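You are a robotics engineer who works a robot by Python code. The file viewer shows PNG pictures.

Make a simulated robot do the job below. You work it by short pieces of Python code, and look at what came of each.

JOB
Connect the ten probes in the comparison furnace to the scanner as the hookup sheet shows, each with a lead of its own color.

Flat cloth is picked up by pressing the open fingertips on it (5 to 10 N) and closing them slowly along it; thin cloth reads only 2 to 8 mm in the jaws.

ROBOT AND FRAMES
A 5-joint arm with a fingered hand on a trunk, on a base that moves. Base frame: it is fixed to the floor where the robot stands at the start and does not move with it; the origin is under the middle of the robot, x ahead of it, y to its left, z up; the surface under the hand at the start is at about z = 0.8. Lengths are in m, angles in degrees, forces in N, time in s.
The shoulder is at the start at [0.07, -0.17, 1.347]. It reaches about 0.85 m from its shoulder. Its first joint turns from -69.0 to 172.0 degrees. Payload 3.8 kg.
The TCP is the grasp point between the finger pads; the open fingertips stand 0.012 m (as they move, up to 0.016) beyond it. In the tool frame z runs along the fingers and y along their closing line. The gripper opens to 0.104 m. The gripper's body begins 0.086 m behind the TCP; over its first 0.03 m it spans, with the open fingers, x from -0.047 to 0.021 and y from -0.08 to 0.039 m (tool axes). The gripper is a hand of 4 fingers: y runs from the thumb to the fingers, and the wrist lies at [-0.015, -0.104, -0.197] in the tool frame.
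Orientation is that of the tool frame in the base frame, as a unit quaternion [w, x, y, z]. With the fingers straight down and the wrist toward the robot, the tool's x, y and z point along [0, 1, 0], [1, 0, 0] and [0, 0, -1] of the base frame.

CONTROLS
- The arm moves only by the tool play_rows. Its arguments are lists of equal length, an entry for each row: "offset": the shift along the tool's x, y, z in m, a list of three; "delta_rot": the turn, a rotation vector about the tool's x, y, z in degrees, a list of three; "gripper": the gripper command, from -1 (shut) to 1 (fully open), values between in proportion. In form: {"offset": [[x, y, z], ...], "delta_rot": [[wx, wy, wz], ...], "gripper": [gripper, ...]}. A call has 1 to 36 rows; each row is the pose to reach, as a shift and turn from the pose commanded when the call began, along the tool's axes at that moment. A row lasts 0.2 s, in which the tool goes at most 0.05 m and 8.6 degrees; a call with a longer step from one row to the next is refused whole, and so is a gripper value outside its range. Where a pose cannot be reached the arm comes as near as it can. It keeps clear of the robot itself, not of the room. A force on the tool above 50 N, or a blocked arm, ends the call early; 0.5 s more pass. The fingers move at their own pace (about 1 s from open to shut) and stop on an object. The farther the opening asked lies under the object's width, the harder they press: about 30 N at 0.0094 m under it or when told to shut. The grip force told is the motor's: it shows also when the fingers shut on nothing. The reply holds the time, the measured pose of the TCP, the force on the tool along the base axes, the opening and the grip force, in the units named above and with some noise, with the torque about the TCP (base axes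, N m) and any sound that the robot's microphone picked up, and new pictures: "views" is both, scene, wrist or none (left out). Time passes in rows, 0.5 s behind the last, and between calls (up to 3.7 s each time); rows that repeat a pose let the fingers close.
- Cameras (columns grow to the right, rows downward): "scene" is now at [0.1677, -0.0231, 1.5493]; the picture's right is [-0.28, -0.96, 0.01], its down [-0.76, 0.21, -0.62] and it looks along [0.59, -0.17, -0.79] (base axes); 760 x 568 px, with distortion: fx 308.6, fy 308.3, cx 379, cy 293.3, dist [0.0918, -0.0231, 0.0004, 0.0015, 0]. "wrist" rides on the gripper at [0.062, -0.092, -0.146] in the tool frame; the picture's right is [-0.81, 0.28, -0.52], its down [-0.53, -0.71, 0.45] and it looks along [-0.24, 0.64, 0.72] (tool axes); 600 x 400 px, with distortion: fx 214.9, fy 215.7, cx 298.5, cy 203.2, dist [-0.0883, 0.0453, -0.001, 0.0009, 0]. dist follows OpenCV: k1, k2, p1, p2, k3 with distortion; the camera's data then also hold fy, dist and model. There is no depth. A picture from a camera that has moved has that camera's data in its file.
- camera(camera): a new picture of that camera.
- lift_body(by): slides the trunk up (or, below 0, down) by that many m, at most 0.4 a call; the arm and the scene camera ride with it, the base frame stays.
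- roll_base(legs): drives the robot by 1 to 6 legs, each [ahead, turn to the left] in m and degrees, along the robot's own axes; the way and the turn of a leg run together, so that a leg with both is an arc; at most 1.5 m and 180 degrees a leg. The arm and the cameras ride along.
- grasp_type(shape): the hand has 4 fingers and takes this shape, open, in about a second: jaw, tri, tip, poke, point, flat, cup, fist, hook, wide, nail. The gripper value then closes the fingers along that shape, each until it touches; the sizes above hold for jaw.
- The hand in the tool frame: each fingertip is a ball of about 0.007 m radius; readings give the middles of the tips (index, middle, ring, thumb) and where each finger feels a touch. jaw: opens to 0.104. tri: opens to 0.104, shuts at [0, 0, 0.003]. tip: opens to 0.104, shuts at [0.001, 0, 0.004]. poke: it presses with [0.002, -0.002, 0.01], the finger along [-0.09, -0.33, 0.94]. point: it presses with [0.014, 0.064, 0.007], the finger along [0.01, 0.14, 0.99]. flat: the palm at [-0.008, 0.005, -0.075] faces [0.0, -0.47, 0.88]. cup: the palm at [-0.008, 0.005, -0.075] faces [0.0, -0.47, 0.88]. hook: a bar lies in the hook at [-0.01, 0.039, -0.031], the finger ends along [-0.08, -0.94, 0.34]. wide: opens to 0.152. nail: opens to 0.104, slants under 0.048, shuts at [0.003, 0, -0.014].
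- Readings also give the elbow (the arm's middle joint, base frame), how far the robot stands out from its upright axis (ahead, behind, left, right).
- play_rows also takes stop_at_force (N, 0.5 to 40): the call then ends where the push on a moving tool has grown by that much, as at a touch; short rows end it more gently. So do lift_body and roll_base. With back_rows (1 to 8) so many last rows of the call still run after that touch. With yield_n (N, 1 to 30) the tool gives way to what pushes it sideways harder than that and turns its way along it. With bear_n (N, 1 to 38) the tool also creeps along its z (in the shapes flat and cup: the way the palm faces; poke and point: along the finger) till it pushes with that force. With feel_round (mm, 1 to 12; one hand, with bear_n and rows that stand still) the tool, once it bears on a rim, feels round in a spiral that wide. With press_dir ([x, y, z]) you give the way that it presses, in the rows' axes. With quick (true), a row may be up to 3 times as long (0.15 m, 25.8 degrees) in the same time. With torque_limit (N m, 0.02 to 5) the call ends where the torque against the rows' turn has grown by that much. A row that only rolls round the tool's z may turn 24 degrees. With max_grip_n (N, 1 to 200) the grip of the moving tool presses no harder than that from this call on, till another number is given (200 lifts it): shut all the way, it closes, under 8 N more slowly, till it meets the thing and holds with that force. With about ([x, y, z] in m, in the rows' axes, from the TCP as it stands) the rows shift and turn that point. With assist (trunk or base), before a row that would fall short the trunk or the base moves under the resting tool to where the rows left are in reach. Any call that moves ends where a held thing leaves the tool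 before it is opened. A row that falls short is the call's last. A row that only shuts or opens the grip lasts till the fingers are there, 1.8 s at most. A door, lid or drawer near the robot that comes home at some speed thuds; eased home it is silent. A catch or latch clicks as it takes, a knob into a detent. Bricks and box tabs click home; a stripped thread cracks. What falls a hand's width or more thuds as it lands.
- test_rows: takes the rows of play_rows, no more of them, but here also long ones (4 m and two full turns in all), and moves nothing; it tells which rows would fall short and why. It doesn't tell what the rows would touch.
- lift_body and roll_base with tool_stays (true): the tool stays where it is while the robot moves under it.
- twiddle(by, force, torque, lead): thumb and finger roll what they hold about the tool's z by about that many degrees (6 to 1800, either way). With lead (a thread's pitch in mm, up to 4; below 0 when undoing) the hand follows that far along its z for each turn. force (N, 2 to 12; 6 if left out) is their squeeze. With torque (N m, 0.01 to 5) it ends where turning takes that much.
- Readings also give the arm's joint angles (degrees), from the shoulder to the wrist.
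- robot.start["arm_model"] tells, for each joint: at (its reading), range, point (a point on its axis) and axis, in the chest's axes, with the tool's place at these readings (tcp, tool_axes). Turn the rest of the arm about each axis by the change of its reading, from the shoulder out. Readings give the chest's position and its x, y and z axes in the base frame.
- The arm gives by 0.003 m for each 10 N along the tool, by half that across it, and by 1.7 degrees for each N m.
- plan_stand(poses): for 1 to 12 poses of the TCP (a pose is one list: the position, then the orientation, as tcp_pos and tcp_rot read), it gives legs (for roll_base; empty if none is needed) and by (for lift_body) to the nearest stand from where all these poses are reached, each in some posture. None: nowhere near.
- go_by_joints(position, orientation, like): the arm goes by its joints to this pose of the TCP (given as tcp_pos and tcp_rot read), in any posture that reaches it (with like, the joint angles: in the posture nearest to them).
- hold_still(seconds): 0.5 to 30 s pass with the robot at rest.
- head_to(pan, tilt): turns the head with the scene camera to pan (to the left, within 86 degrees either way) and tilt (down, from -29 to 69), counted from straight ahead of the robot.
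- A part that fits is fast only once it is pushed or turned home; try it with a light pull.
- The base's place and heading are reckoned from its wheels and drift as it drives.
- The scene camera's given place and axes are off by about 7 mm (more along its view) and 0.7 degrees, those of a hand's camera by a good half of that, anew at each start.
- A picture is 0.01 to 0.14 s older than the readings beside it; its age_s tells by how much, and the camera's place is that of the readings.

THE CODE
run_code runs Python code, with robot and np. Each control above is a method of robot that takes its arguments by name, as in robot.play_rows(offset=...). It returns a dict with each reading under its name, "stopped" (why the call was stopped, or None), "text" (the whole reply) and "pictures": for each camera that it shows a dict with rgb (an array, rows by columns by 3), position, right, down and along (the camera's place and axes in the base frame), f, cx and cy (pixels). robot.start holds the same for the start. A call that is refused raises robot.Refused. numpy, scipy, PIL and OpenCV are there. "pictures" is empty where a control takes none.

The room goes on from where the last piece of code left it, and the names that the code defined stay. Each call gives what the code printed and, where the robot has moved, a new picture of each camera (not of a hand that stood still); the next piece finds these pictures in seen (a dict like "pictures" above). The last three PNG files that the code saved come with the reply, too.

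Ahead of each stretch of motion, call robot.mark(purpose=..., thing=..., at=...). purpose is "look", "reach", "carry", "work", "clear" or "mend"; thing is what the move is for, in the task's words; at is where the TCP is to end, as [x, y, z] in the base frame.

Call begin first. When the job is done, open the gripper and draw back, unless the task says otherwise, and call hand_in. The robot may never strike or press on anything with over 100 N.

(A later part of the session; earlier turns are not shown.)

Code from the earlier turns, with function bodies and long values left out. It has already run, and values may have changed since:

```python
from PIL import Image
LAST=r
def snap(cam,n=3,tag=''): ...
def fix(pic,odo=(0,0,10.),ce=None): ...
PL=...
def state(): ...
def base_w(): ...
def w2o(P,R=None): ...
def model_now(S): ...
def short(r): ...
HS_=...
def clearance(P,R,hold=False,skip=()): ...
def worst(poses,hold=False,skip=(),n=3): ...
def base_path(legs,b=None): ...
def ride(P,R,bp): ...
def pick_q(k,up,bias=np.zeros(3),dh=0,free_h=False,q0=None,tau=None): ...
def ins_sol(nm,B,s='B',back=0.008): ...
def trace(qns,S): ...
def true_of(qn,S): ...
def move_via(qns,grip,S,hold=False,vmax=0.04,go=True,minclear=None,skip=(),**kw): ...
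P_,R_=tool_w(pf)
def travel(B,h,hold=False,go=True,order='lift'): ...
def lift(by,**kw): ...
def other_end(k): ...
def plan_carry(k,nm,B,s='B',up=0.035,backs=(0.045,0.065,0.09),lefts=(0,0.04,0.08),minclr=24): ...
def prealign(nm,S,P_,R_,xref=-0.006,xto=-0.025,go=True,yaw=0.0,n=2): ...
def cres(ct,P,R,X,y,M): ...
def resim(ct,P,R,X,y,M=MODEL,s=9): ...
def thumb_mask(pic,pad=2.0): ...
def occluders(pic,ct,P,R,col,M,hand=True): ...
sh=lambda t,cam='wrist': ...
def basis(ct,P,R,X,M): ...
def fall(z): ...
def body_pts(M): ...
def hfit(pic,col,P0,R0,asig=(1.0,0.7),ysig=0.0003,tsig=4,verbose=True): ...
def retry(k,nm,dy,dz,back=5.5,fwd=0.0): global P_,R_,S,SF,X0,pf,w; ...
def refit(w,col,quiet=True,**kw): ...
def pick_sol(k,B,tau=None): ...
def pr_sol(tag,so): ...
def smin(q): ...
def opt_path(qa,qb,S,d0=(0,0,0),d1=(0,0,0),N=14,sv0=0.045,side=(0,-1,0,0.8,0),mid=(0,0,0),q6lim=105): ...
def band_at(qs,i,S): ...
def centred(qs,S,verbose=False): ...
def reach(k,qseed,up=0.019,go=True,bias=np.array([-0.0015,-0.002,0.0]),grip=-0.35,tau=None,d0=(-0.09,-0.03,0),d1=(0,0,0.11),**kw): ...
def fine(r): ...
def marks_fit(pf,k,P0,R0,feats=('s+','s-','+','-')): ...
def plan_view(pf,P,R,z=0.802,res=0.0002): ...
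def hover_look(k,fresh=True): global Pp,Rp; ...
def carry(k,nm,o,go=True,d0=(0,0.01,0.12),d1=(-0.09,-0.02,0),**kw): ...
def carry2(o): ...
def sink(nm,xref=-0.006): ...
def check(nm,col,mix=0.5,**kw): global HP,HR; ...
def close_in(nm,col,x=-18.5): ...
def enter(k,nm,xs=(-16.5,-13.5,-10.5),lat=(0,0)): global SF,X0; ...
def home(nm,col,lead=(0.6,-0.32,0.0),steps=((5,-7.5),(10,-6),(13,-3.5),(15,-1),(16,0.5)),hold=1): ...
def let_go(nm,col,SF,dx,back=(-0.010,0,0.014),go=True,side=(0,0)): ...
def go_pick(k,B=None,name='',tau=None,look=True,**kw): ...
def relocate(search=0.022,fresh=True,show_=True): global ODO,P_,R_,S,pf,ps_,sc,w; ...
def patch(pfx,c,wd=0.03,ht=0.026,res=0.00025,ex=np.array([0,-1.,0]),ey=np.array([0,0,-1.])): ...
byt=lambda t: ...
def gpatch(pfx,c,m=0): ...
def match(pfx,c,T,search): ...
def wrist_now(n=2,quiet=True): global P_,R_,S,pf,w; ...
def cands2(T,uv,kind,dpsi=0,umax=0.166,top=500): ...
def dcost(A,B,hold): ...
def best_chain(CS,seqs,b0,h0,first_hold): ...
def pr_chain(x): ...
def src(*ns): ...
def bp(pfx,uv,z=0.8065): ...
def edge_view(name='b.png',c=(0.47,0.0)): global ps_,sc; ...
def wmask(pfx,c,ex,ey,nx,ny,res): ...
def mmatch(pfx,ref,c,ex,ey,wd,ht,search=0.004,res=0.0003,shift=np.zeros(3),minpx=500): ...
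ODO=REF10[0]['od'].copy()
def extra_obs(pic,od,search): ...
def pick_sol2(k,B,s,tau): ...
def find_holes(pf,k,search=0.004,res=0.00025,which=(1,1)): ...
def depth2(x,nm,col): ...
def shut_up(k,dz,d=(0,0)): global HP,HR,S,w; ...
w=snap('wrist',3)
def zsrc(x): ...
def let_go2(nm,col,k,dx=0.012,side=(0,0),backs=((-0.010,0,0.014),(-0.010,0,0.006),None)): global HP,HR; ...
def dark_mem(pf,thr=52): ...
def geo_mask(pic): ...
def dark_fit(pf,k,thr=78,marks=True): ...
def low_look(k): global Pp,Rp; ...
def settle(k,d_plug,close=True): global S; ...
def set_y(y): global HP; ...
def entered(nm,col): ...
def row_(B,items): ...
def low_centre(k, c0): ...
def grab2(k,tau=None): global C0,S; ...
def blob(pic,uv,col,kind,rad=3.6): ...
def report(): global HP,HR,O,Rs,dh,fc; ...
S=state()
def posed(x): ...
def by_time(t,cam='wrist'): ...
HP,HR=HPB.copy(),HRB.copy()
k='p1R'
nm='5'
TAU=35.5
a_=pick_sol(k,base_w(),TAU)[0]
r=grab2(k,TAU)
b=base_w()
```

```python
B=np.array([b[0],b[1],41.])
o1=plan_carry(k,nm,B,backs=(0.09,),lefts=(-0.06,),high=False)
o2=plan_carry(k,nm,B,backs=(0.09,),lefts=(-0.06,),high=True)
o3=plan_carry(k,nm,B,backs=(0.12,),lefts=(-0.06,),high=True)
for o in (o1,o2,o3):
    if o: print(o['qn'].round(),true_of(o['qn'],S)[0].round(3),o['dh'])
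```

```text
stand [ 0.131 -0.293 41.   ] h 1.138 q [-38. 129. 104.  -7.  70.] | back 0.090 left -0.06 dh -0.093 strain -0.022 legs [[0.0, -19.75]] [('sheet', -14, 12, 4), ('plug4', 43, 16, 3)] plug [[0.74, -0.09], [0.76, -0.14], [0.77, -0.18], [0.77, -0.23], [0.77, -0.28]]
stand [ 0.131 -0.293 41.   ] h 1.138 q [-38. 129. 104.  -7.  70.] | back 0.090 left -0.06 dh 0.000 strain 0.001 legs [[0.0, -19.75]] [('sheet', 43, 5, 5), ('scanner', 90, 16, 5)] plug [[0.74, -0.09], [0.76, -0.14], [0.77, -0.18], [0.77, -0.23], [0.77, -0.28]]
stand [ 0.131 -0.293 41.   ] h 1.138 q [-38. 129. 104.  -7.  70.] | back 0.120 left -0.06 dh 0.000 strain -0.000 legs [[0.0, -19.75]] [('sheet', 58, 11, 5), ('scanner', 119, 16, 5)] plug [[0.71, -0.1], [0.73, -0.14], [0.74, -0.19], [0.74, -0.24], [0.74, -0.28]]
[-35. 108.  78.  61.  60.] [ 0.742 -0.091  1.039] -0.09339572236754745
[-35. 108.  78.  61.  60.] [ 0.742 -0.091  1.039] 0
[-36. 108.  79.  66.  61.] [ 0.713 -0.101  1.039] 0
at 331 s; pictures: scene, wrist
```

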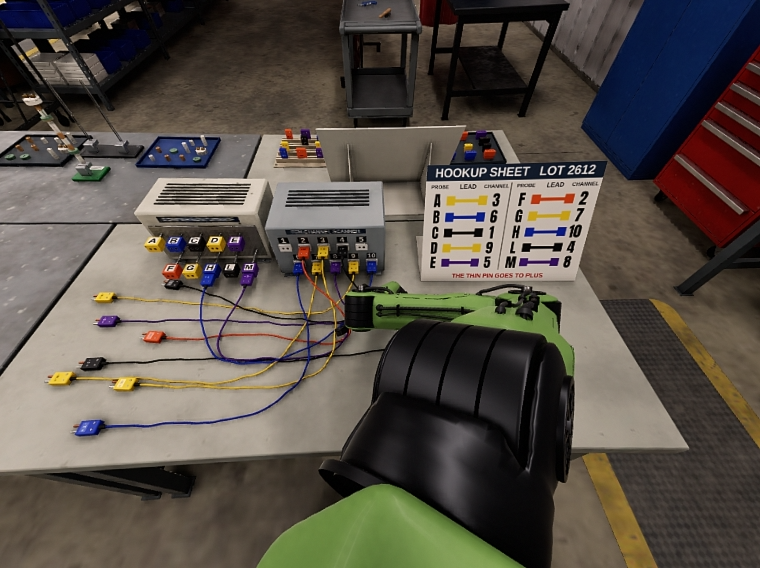

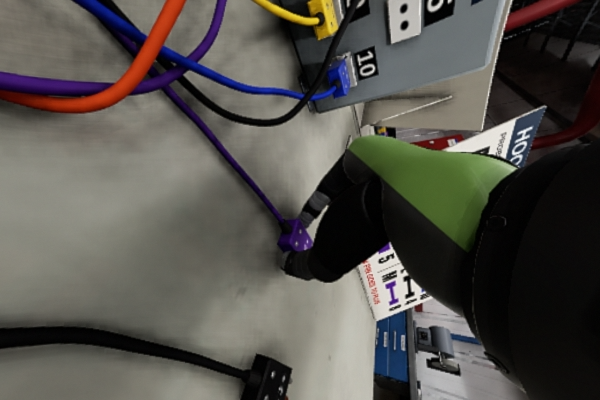

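```python
S=state();a5=ins_sol(nm,B)[0];print(a5['qn'].round())
lg=[[0.,-19.75]];bp_=base_path(lg)
for qn in ([-36,106,112,-24,54],[-36,110,112,-22,56],[-37,112,114,-22,57],[-36,114,114,-20,58],[-38,114,116,-22,58],[-34,118,110,-14,62]):
    Pe,Re,ee=true_of(np.array(qn,float),S);rd=ride(Pe,Re,bp_)
    print(qn,Pe.round(3),rd[-1][0].round(3),'sv %.3f'%smin(np.array(qn,float)),worst(rd,True),'L %.3f'%max(np.linalg.norm(x[0]-other_end(k)) for x in rd))
```

```text
[-38. 122.  98.  -0.  65.]
[-36, 106, 112, -24, 54] [ 0.776 -0.066  0.997] [ 0.814 -0.297  0.997] sv 0.155 [('scanner', 34, 15, 9), ('sheet', 66, 4, 9), ('plug4', 75, 18, 5)] L 0.707
[-36, 110, 112, -22, 56] [ 0.77  -0.051  1.009] [ 0.814 -0.282  1.009] sv 0.162 [('scanner', 40, 15, 9), ('sheet', 78, 4, 9), ('plug4', 87, 18, 6)] L 0.695
[-37, 112, 114, -22, 57] [ 0.751 -0.048  1.006] [ 0.798 -0.272  1.006] sv 0.163 [('scanner', 53, 15, 9), ('plug4', 85, 16, 6), ('plug3', 86, 15, 5)] L 0.683
[-36, 114, 114, -20, 58] [ 0.747 -0.037  1.018] [ 0.797 -0.26   1.018] sv 0.170 [('scanner', 59, 15, 9), ('plug4', 97, 16, 7), ('plug3', 98, 16, 5)] L 0.676
[-38, 114, 116, -22, 58] [ 0.733 -0.045  1.002] [ 0.781 -0.263  1.002] sv 0.164 [('scanner', 67, 15, 9), ('plug4', 84, 15, 7), ('plug3', 87, 16, 5)] L 0.673
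[-34, 118, 110, -14, 62] [ 0.76  -0.016  1.046] [ 0.817 -0.245  1.046] sv 0.188 [('scanner', 66, 16, 9), ('sheet', 107, 5, 9), ('plug4', 124, 18, 7)] L 0.673
at 331 s; pictures: scene, wrist
```

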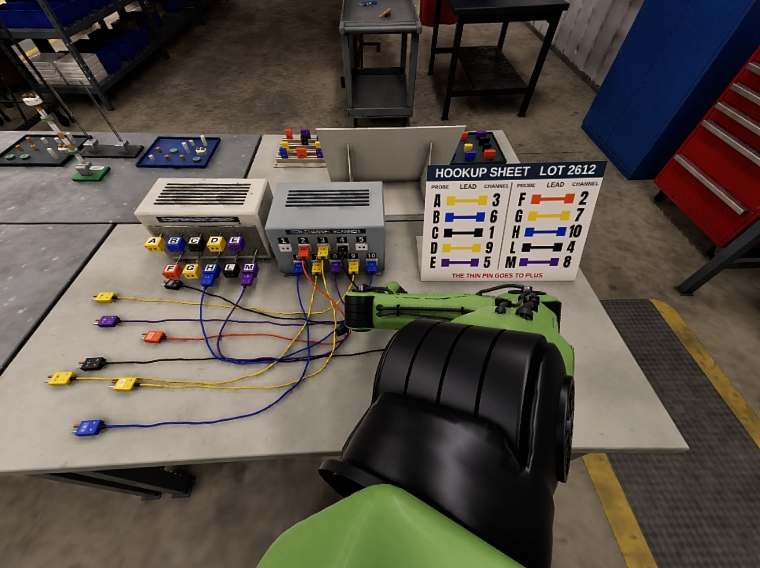

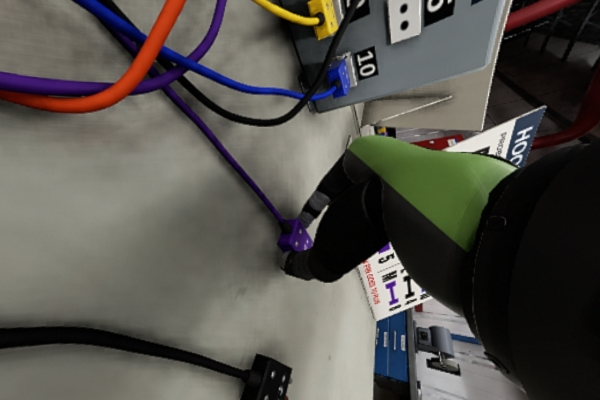

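```python
o=dict(qn=np.array([-38,108,115,-26,55.]),dh=0.,lg=lg)
for kw in (dict(d0=(0,0.02,0.12),d1=(-0.02,-0.08,0),sv0=0.06),dict(d0=(0,0.02,0.12),d1=(-0.02,-0.08,0))):
    V=opt_path(S['q'],o['qn'],S,**kw);trace(V,S);move_via(V,-1,S,hold=True,go=False)
```

```text
[-23.  51. 106. -95.  60.] [ 0.739 -0.373  0.819] psi -85 pitch 1 roll 1 e 19 ratio 0.41
[-24.  54. 111. -96.  56.] [ 0.744 -0.362  0.848] psi -78 pitch 3 roll 1 e 20 ratio 0.39
[-25.  57. 116. -96.  52.] [ 0.75  -0.344  0.872] psi -71 pitch 5 roll 1 e 21 ratio 0.37
[-25.  59. 119. -94.  49.] [ 0.756 -0.319  0.891] psi -64 pitch 4 roll 2 e 22 ratio 0.37
[-25.  61. 122. -90.  47.] [ 0.761 -0.29   0.903] psi -57 pitch 3 roll 3 e 23 ratio 0.39
[-24.  62. 123. -85.  45.] [ 0.766 -0.259  0.912] psi -50 pitch 1 roll 5 e 23 ratio 0.42
[-24.  63. 124. -79.  44.] [ 0.769 -0.227  0.92 ] psi -43 pitch -0 roll 7 e 21 ratio 0.47
[-25.  65. 124. -72.  44.] [ 0.77  -0.194  0.927] psi -37 pitch -2 roll 10 e 18 ratio 0.55
[-26.  68. 125. -65.  45.] [ 0.768 -0.158  0.936] psi -31 pitch -5 roll 14 e 16 ratio 0.57
[-27.  73. 125. -59.  45.] [ 0.775 -0.137  0.956] psi -25 pitch -2 roll 17 e 23 ratio 0.40
[-28.  79. 124. -53.  47.] [ 0.768 -0.131  0.955] psi -17 pitch -0 roll 16 e 11 ratio 0.25
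[-31.  86. 123. -46.  48.] [ 0.772 -0.121  0.97 ] psi -9 pitch 3 roll 12 e 19 ratio 0.17
[-33.  93. 121. -40.  50.] [ 0.774 -0.1    0.98 ] psi -2 pitch 4 roll 9 e 16 ratio 0.13
[-35. 100. 118. -33.  53.] [ 0.775 -0.081  0.984] psi 5 pitch 4 roll 6 e 13 ratio 0.12
[-37. 106. 116. -28.  54.] [ 0.776 -0.068  0.985] psi 9 pitch 4 roll 3 e 10 ratio 0.11
[-38. 108. 115. -26.  55.] [ 0.776 -0.062  0.984] psi 11 pitch 4 roll 2 e 9 ratio 0.11
path rows 16 offset [19, 20, 21, 22, 23, 23, 21, 18, 16, 23, 11, 19, 16, 13, 10, 9] min ratio 0.11 centres [1.2, 1.6, -3.2, -3.6, -2.8, -2.8] clear [('table', 12, 0, 0), ('plug4', 54, 15, 7), ('plug3', 58, 15, 8)] 
NOT RUN
[-23.  52. 106. -95.  61.] [ 0.739 -0.373  0.819] psi -85 pitch 0 roll 2 e 19 ratio 0.41
[-25.  55. 112. -96.  57.] [ 0.744 -0.362  0.847] psi -78 pitch 3 roll 2 e 20 ratio 0.39
[-27.  58. 116. -95.  55.] [ 0.749 -0.344  0.872] psi -71 pitch 4 roll 2 e 21 ratio 0.37
[-27.  61. 120. -93.  53.] [ 0.754 -0.322  0.892] psi -64 pitch 4 roll 3 e 22 ratio 0.37
[-27.  63. 123. -90.  51.] [ 0.759 -0.295  0.907] psi -57 pitch 3 roll 4 e 22 ratio 0.38
[-28.  66. 125. -85.  50.] [ 0.762 -0.266  0.919] psi -50 pitch 2 roll 6 e 22 ratio 0.40
[-28.  68. 126. -80.  49.] [ 0.765 -0.235  0.93 ] psi -43 pitch 1 roll 7 e 21 ratio 0.44
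[-28.  70. 127. -74.  49.] [ 0.765 -0.201  0.937] psi -37 pitch -1 roll 10 e 16 ratio 0.53
[-29.  74. 127. -68.  49.] [ 0.769 -0.171  0.949] psi -32 pitch -2 roll 14 e 18 ratio 0.54
[-30.  78. 126. -62.  49.] [ 0.775 -0.15   0.966] psi -25 pitch -0 roll 16 e 23 ratio 0.34
[-31.  84. 125. -55.  50.] [ 0.766 -0.141  0.96 ] psi -17 pitch 1 roll 13 e 15 ratio 0.21
[-32.  90. 124. -48.  51.] [ 0.773 -0.122  0.977] psi -9 pitch 4 roll 10 e 19 ratio 0.16
[-34.  96. 121. -41.  52.] [ 0.774 -0.1    0.983] psi -2 pitch 4 roll 8 e 16 ratio 0.14
[-36. 102. 118. -34.  54.] [ 0.775 -0.08   0.985] psi 5 pitch 4 roll 5 e 12 ratio 0.12
[-37. 106. 116. -28.  55.] [ 0.776 -0.067  0.985] psi 9 pitch 4 roll 3 e 10 ratio 0.12
[-38. 108. 115. -26.  55.] [ 0.776 -0.062  0.984] psi 11 pitch 4 roll 2 e 9 ratio 0.11
path rows 16 offset [19, 20, 21, 22, 22, 22, 21, 16, 18, 23, 15, 19, 16, 12, 10, 9] min ratio 0.11 centres [1.2, 1.2, -4.0, -2.8, -2.8] clear [('table', 12, 0, 0), ('plug10', 62, 2, 0), ('plug4', 62, 15, 7)] 
NOT RUN
at 331 s; pictures: scene, wrist
```

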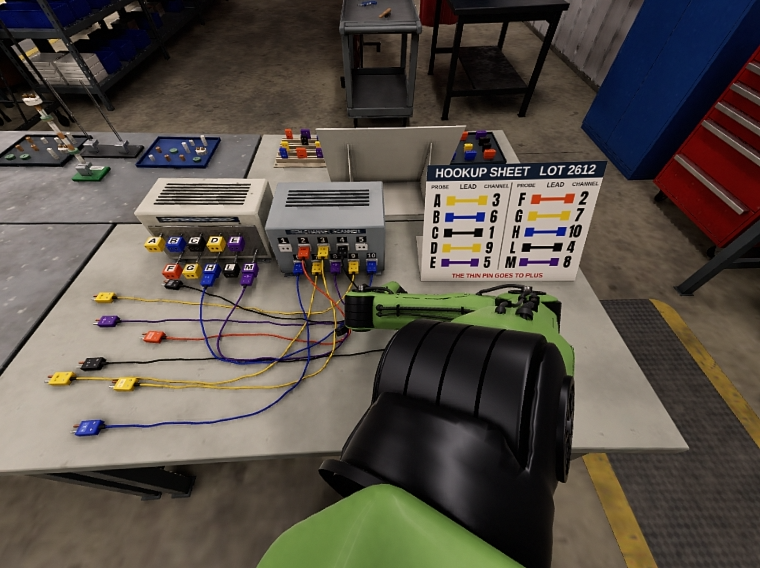

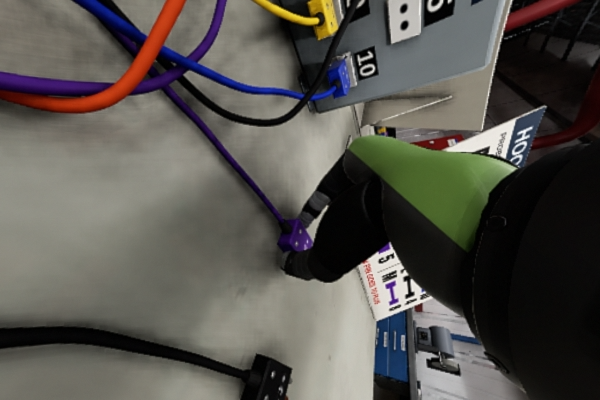

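```python
r=carry(k,nm,o,d0=(0,0.02,0.12),d1=(-0.02,-0.08,0),sv0=0.06)
if r is not None: report();prealign(nm,S,P_,R_,xto=-0.03,go=False)
```

```text
min sv 0.048
path rows 16 offset [19, 20, 21, 22, 23, 23, 21, 18, 16, 23, 11, 19, 16, 13, 10, 9] min ratio 0.11 centres [1.2, 1.6, -3.2, -3.6, -2.8, -2.8] clear [('table', 12, 0, 0), ('plug4', 54, 15, 7), ('plug3', 58, 15, 8)] 
t 335.1 F [ 0.   0.2 -0.5] now [ 0.   0.2 -0.5] T [0.0, -0.01, -0.02] tilt [ 2.25 -0.  ] w 0.0203 13.8 [-38.6 114.4 122.1 -34.6  59.9] []
drove [[0.0, -19.75]] None tilt [2.22 0.03] F [-0.1 -0.8 -1.2]
loc ['1,B,D,E,F,G,******', '1,5,D,******'] rms 0.07 pe [[-0.8, -0.5, 0.2, -0.0, 0.1, -0.0], [0.8, 0.5, 0.7, 0.2, -0.0, 0.0]] base [ 0.127 -0.295 40.836]
tool [ 0.7943 -0.2921  0.9885] model-seen [-5.4 -0.1 -3.9] hs 1.267 base off wheels [-0.     0.001 -0.565]
fits (pin tip in tool; tau): [([-27.7, -0.7, 23.0], 33.2), ([-29.1, -0.8, 22.0], 29.4), ([-27.9, -0.5, 22.3], 31.6)]
[[-0.2, 16.0, 3.7], [0.2, -18.7, 2.0]] [[-0.0004, 0.0123, 0.0043], None, None, [-0.0004, -0.0138, 0.0017]] 13.4
face now [-69.1 -49.9  81.3] dh -0.1461 face then [-72.9 -45.7 -64.7] [('plug10', 12, 15, 7), ('table', 30, 19, 7), ('plug9', 42, 0, 7)]
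dh -146.1 q [-36. 129. 101.   1.  73.] turn at start [ 4.5 -2.6  0.2] at end [-2.2  0.3 -0.9] e 2..11
way down [('plug4', 7, 0, 7), ('scanner', 21, 16, 4), ('plug10', 41, 3, 7)]
path rows 6 offset [6, 5, 4, 2, 1, 1] min ratio 0.06 centres [0.0, -0.4, -0.8, -0.8] clear [('scanner', 54, 15, 1), ('sheet', 86, 4, 0), ('plug4', 94, 0, 0)] 
NOT RUN
at 337 s; pictures: scene, wrist, b.png, a.png
```

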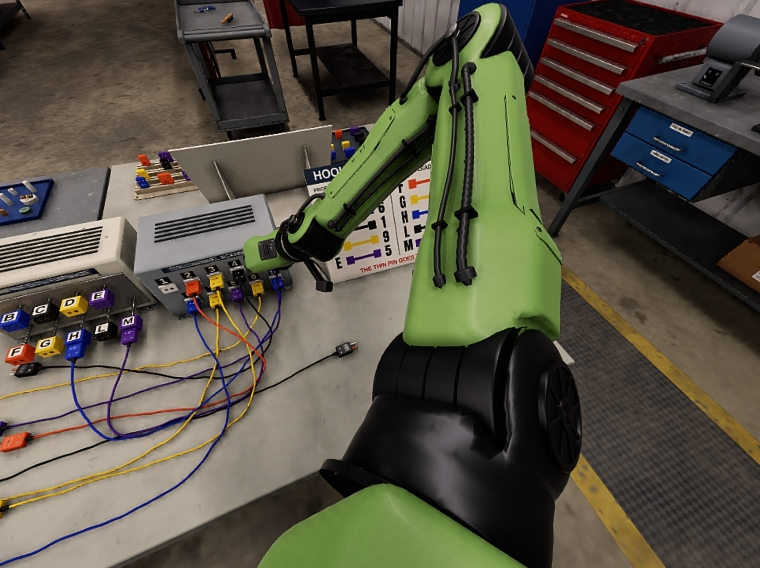

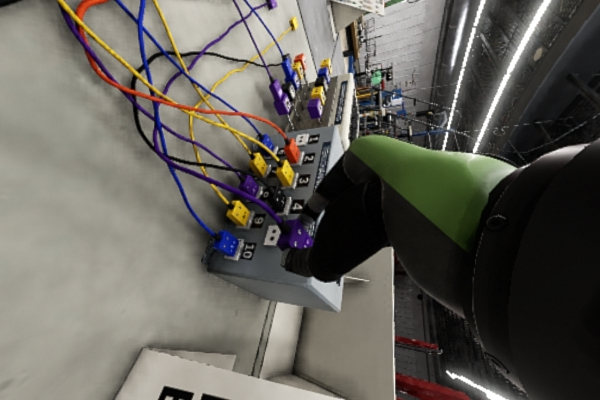

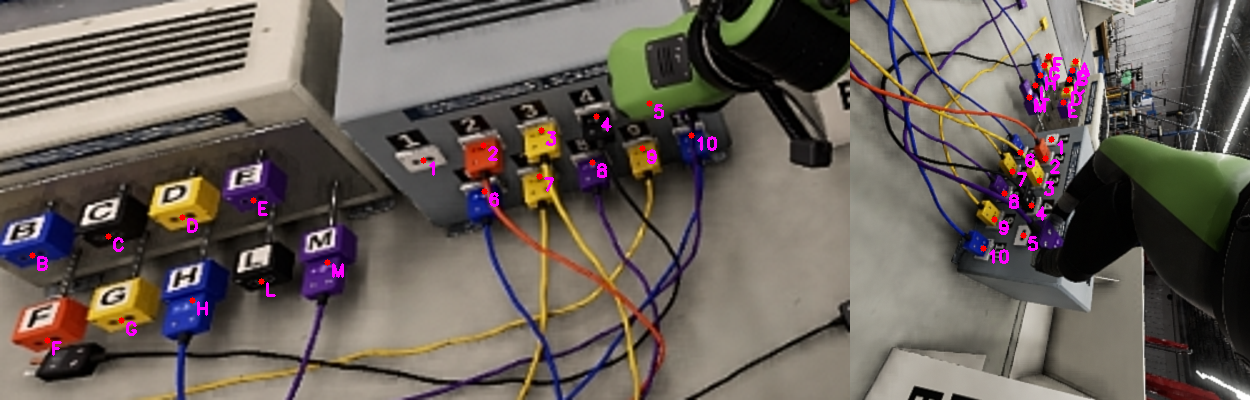

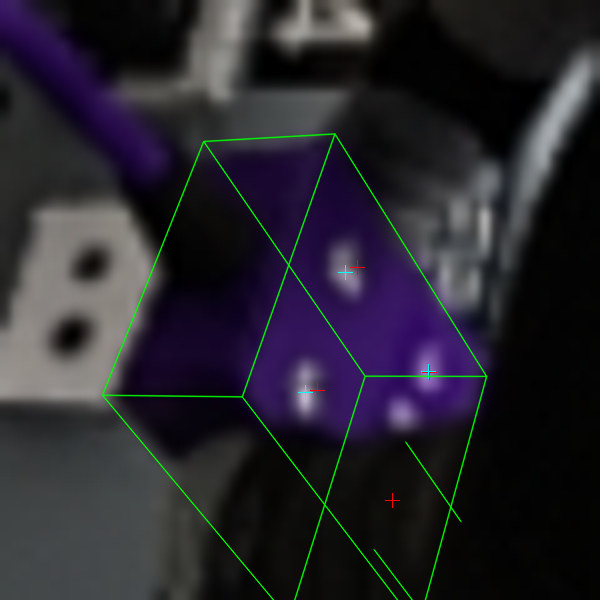

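```python
b=base_w();print(np.degrees(np.arctan2(HR[2,0],-HR[2,2])))
for d_,th in ((0,41),(0,38),(0,44),(0,47),(-0.03,41),(-0.06,41),(0.03,41),(-0.03,45),(-0.06,46)):
    B=(b[0]+d_*np.cos(np.radians((th+41)/2)),b[1]+d_*np.sin(np.radians((th+41)/2)),th);pr_sol(np.round(B,3),ins_sol(nm,B))
```

```text
31.430472320198444
[ 0.127 -0.295 41.   ] e 8 h 1.124 ru 3.5 ratio 0.17 m 17 [-37. 130. 100.   1.  74.]
[ 0.127 -0.295 38.   ] e 5 h 1.060 ru 3.1 ratio 0.22 m 9 [-32. 138.  98.   8.  81.]
[ 0.127 -0.295 44.   ] e 9 h 1.170 ru 4.1 ratio 0.14 m 25 [-39. 122. 100.  -3.  68.]
[ 0.127 -0.295 47.   ] e 11 h 1.208 ru 5.3 ratio 0.10 m 25 [-41. 114. 100.  -6.  63.]
[ 0.104 -0.314 41.   ] e 10 h 1.071 ru 3.1 ratio 0.23 m 11 [-35. 136.  93.   9.  81.]
[ 0.15  -0.275 41.   ] e 5 h 1.166 ru 4.2 ratio 0.13 m 24 [-38. 123. 105.  -5.  68.]
[ 0.105 -0.315 45.   ] e 12 h 1.144 ru 3.7 ratio 0.17 m 21 [-39. 126.  95.   1.  73.]
[ 0.083 -0.336 46.   ] e 15 h 1.115 ru 3.4 ratio 0.21 m 17 [-39. 130.  89.   7.  77.]
at 337 s; pictures: none, as the robot has not moved
```

```python
print(worst([(P_+[0,0,z],R_) for z in np.linspace(0,-0.075,8)],True))
r=lift(-0.075);short(r);wrist_now(2,False);report()
r=prealign(nm,S,P_,R_,xto=-0.028,xref=-0.007)
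if r is not None: t=check(nm,k[0],0.7)
```

```text
[('scanner', 53, 15, 1), ('plug10', 57, 15, 7), ('plug4', 57, 1, 7)]
t 338.7 F [-0.1 -0.8 -0.4] now [-0.1 -0.8 -0.4] T [0.0, 0.0, 0.02] tilt [ 2.22 -0.01] w 0.0206 13.4 [-38.3 112.4 122.2 -34.5  58. ] []
loc ['1,A,**'] rms 0.07 pe [[0.9, -0.5, 0.8, 0.2, -0.0, -0.0]] base [ 0.128 -0.295 40.834]
fits (pin tip in tool; tau): [([-15.5, -27.6, -43.0], -20.1), ([-14.6, -29.4, -43.4], -20.1), ([-4.2, -19.0, -5.6], 43.7)]
[[-0.2, 16.0, 3.7], [0.2, -18.7, 2.0]] [[-0.0006, 0.0118, 0.0047], None, None, [-0.0006, -0.0126, 0.0017]] 13.4
face now [-116.   -67.1   23.6] dh -0.1959 face then [-120.9  -61.4 -172.2] [('table', -35, 10, 7), ('plug10', 33, 0, 2), ('plug9', 45, 0, 2)]
dh -191.2 q [-44. 147.  65.  49.  96.] turn at start [2.1 1.7 1. ] at end [-1.5 -1.2 -0.7] e 13..19
way down [('scanner', -12, 9, 6), ('plug4', -9, 2, 7), ('plug9', 10, 0, 7)]
path rows 12 offset [6, 5, 3, 2, 3, 5, 7, 9, 10, 12, 13, 13] min ratio 0.04 centres [0.0, -0.4, -1.2, -2.0, -2.0, -2.0] clear [('sheet', 34, 12, 5), ('plug4', 43, 0, 2), ('scanner', 45, 8, 5)] 
t 341.6 F [ 1.1 -0.6 -0.8] now [ 1.1 -0.6 -0.8] T [0.02, -0.03, 0.0] tilt [2.23 0.02] w 0.0206 13.5 [-40.3 145.7  72.1  46.4  96.6] []
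t 344.3 F [ 0.8 -8.7 39.9] now [ 0.8 -8.7 39.9] T [0.75, -0.03, 0.0] tilt [ 2.12 -0.33] w 0.0149 30.1 [-38.4 144.7  70.7  48.   96.2] []
loc ['*'] rms 0.07 pe [[-0.5, 1.0, -0.1, 0.0, 0.0, 0.0]] base [ 0.128 -0.295 40.805]
fits (pin tip in tool; tau): [([2.5, -9.2, 13.8], 64.3), ([6.9, -8.0, 14.4], 72.7), ([-4.1, -22.0, -17.9], 33.0)]
new estimate moves the pin tips by [ -7.1   4.8 -25.7]
pin tips [-20.4   2.5   8.8] deg [ 2.1 27.3  0.5]
at 344 s; pictures: scene, wrist, a.png
```

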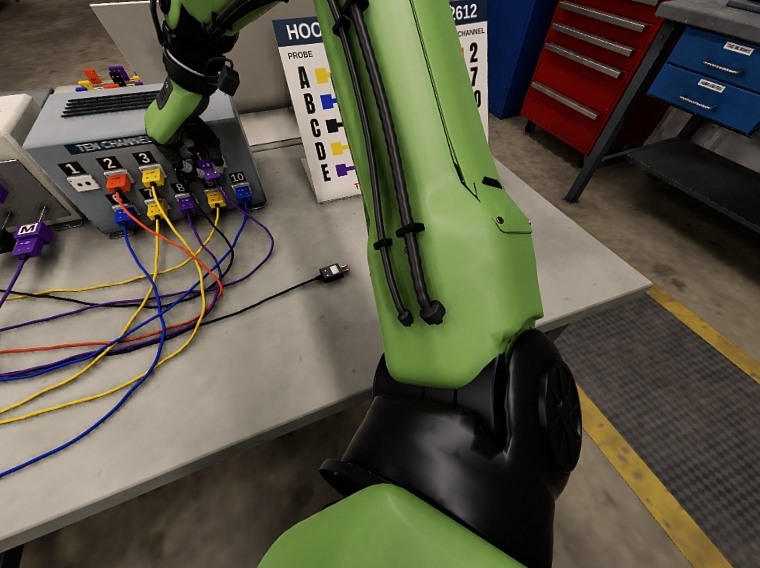

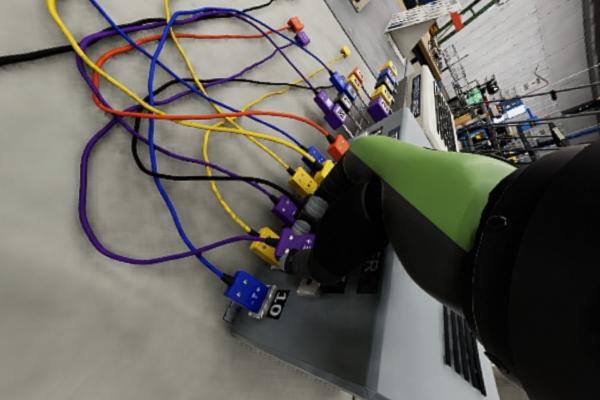

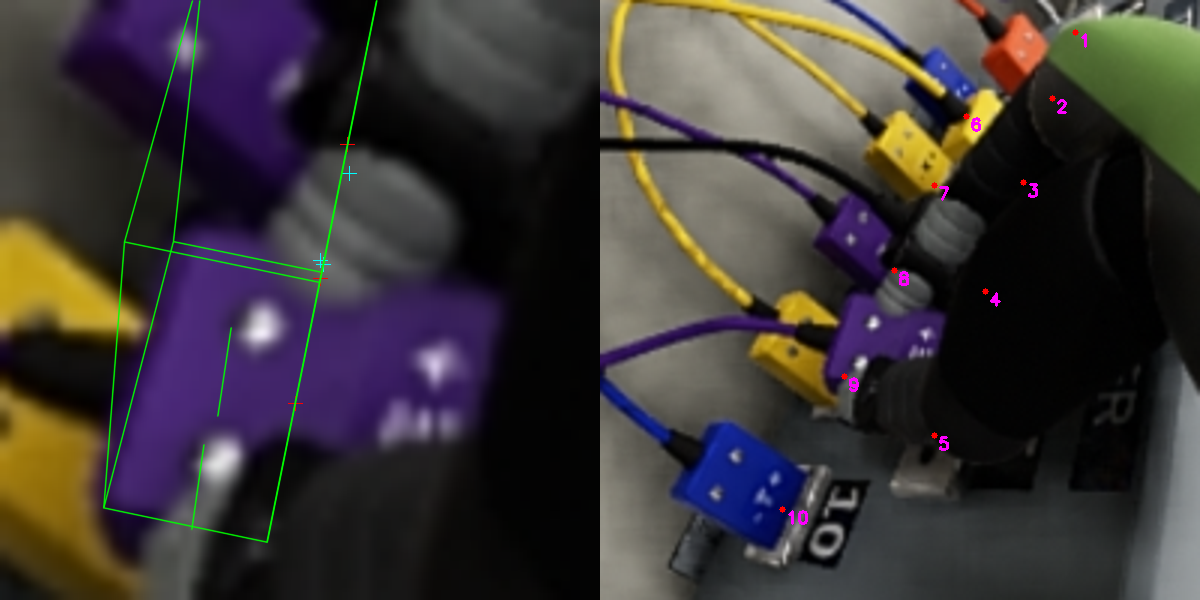

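```python
print(LAST['text'][:1100])
sc=snap('scene',3);ps_=fix(sc,ODO)
Image.fromarray(sc['rgb'][70:260,90:300]).resize((1050,950),Image.BICUBIC).save('a.png')
Image.fromarray(w['rgb'][130:340,210:420]).resize((945,945),Image.BICUBIC).save('b.png')
print(P_.round(4));X=np.c_[P_+HS_[:,:3]@R_.T,HS_[:,3]];print(X.round(3));print({k_:(round(v[0]*1e3),v[1]) for k_,v in clearance(P_,R_).items() if v[0]<0.03})
```

```text
clock: 344.3
tcp_pos: [0.7942, -0.4286, 0.9059]
tcp_rot: [0.093, 0.092, 0.99, -0.058]
wrist_force: [-1.2, -8.7, 39.9]
ft_torque: [0.75, -0.03, 0.0]
grip_width: 0.0149
finger_force: 30.1
shape: tip
fingertips: [[0.0019, 0.0054, 0.0014], [-0.008, -0.0024, -0.0582], [-0.0249, -0.0047, -0.0659], [-0.0003, -0.0217, 0.0025]]
touch: [[0.0012, 0.009, 0.0021], -, -, [-0.0002, -0.0212, 0.0029]]
joint angles: [-38.4, 144.7, 0.0, 70.7, 0.0, 48.0, 96.2]
elbow: [0.4729, -0.5284, 1.1993]
trunk travel left (down, up): [-0.454, 0.486]
robot x, y, heading: [0.0655, -0.327, 27.6]
stands out: [0.643, 0.272, 0.309, 0.537]
chest position: [0.0821, -0.3623, 1.0069]
chest axes: [[0.8861, 0.4635, 0.0057], [-0.4633, 0.8854, 0.0369], [0.012, -0.0354, 0.9993]]
head pan, tilt: [-62.1, 50.1]
stops so far: 7
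[ 0.8603 -0.2279  0.9044]
[[ 0.86  -0.204  0.898  0.008]
 [ 0.854 -0.19   0.918  0.011]
 [ 0.846 -0.186  0.944  0.012]
 [ 0.862 -0.252  0.904  0.008]
 [ 0.858 -0.266  0.928  0.012]
 [ 0.849 -0.271  0.957  0.016]
 [ 0.843 -0.266  0.986  0.02 ]
 [ 0.866 -0.217  0.931  0.01 ]
 [ 0.881 -0.216  0.939  0.01 ]
 [ 0.88  -0.206  0.968  0.013]
 [ 0.855 -0.215  0.989  0.035]
 [ 0.851 -0.252  1.018  0.038]
 [ 0.847 -0.284  1.064  0.042]
 [ 0.839 -0.313  1.11   0.05 ]
 [ 0.774 -0.309  1.044  0.028]]
{'scanner': (-9, 9), 'plug3': (19, 1), 'plug4': (-7, 0)}
at 344 s; pictures: a.png, b.png
```

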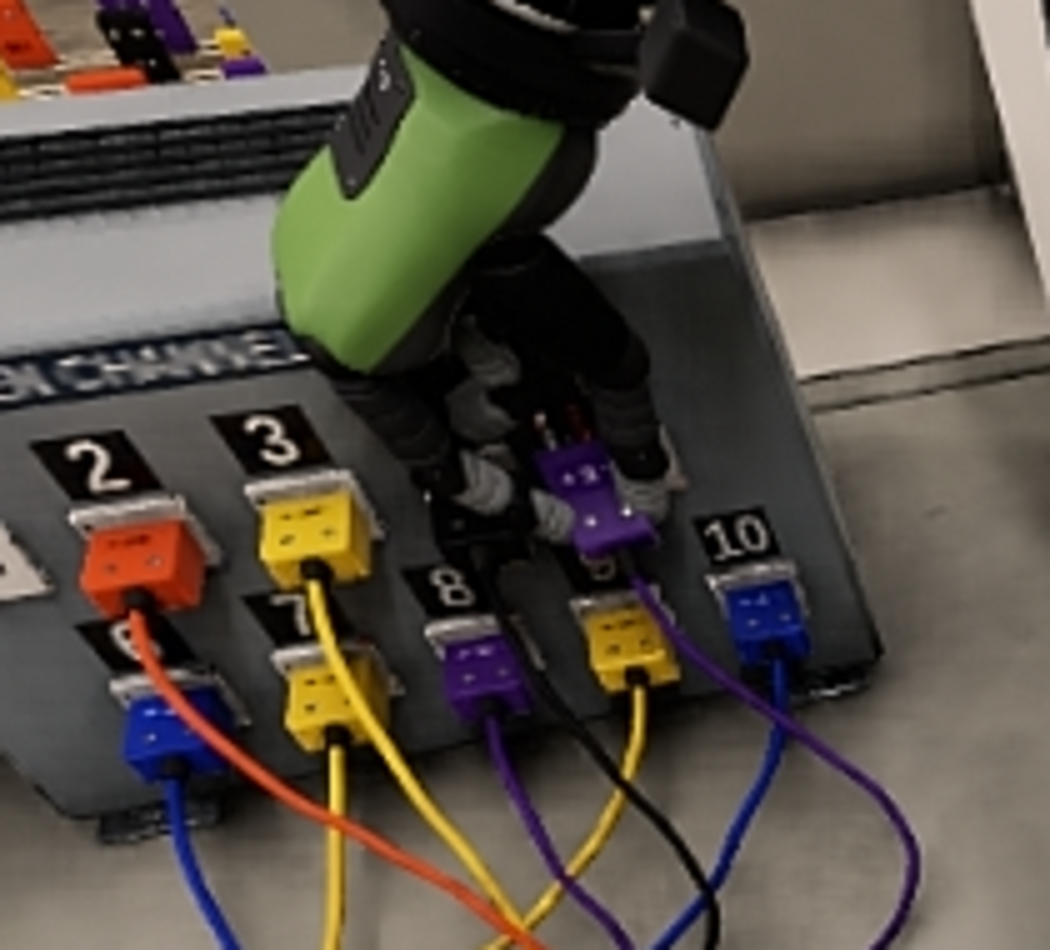

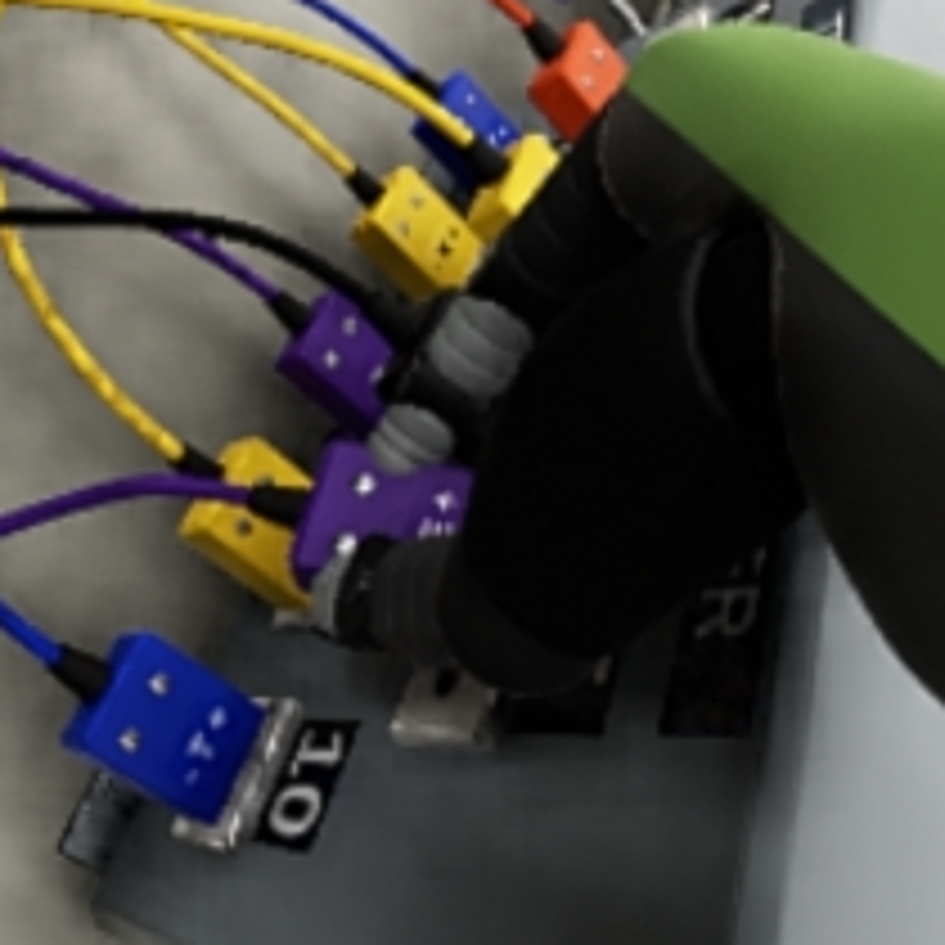

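```python
robot.mark(purpose='mend',thing='purple lead for channel 5, hand resting on the plug in channel 4',at=(np.array(LAST['tcp_pos'])+[0,0,0.025]).tolist())
r=lift(0.025);short(r);print(r['fingertips'],r.get('touch'),r['text'][-200:])
w=snap('wrist',3);sc=snap('scene',3)
Image.fromarray(sc['rgb'][70:260,90:300]).resize((1050,950),Image.BICUBIC).save('a.png')
Image.fromarray(w['rgb'][130:340,210:420]).resize((945,945),Image.BICUBIC).save('b.png')
```

```text
t 345.2 F [-5.1 -9.4  6.6] now [-5.1 -9.4  6.6] T [0.18, -0.04, 0.08] tilt [ 2.25 -0.14] w 0.0145 29.9 [-40.  145.   70.8  48.1  96.1] []
[[0.0013, 0.0062, 0.0018], [-0.008, -0.0024, -0.0582], [-0.0249, -0.0047, -0.0659], [0.0007, -0.021, 0.0029]] [[0.0013, 0.009, 0.0025], None, None, [0.0009, -0.019, 0.0026]]  0.272, 0.309, 0.537]
chest position: [0.0863, -0.364, 1.0281]
chest axes: [[0.8858, 0.4641, 0.0024], [-0.4638, 0.8851, 0.0393], [0.0161, -0.036, 0.9992]]
head pan, tilt: [-62.1, 50.1]
stops so far: 7
at 345 s; pictures: scene, wrist, a.png, b.png
```

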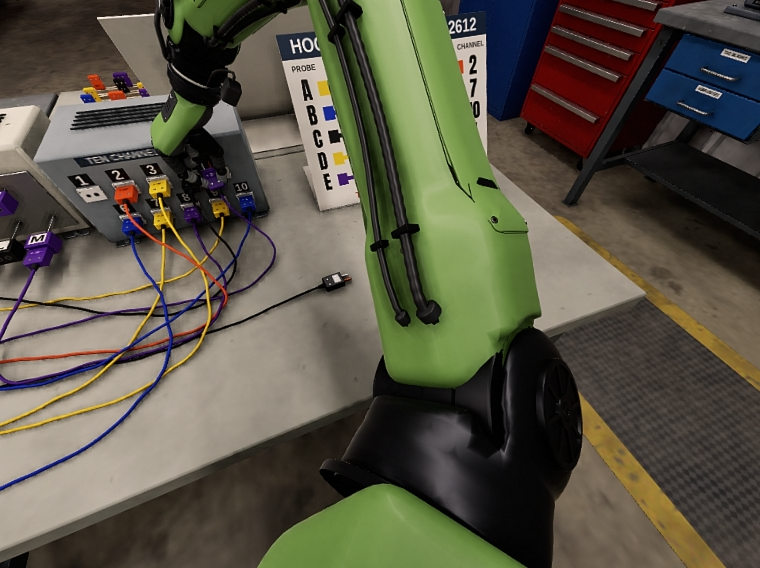

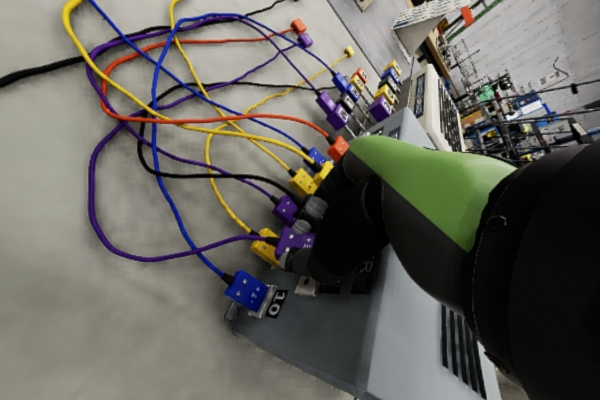

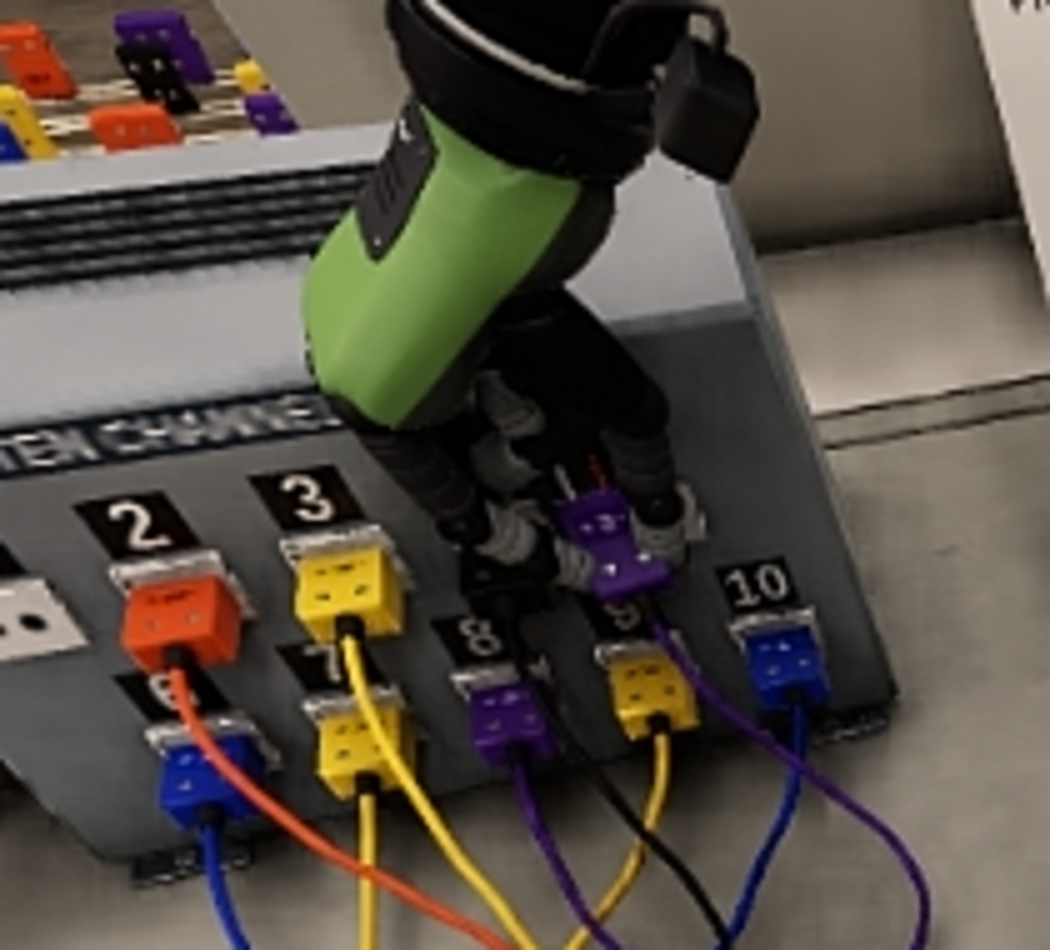

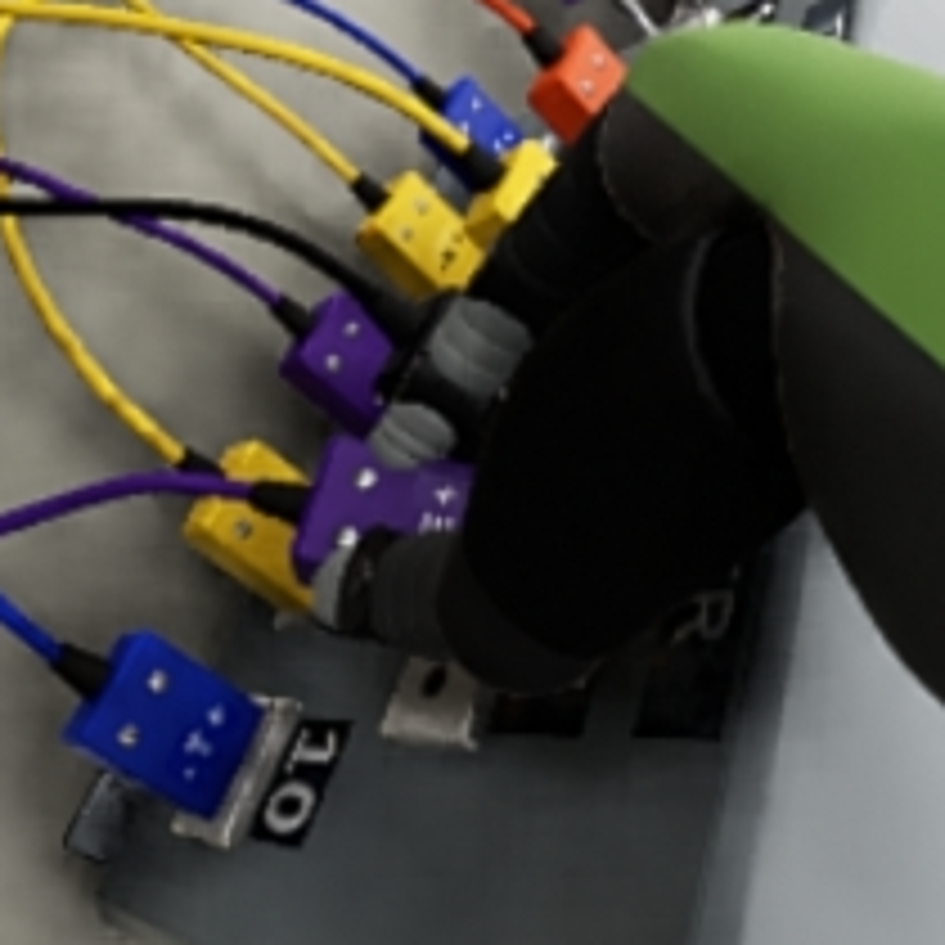

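```python
r=lift(0.025);short(r);print(r['fingertips'],r.get('touch'))
w=snap('wrist',3);sc=snap('scene',3)
Image.fromarray(sc['rgb'][70:260,90:300]).resize((1050,950),Image.BICUBIC).save('a.png')
Image.fromarray(w['rgb'][130:340,210:420]).resize((945,945),Image.BICUBIC).save('b.png')
```

```text
t 346.2 F [-3.4 -0.1 -0.1] now [-3.4 -0.1 -0.1] T [-0.02, -0.06, 0.04] tilt [2.21 0.01] w 0.0149 25.3 [-40.6 145.4  71.1  47.4  96.2] []
[[0.001, 0.0099, 0.0015], [-0.008, -0.0024, -0.0582], [-0.0249, -0.0047, -0.0659], [0.0009, -0.0172, 0.0019]] [[0.0014, 0.0088, 0.0033], None, [-0.0364, 0.0167, -0.0358], [0.0011, -0.0162, 0.0017]]
at 346 s; pictures: scene, wrist, a.png, b.png
```

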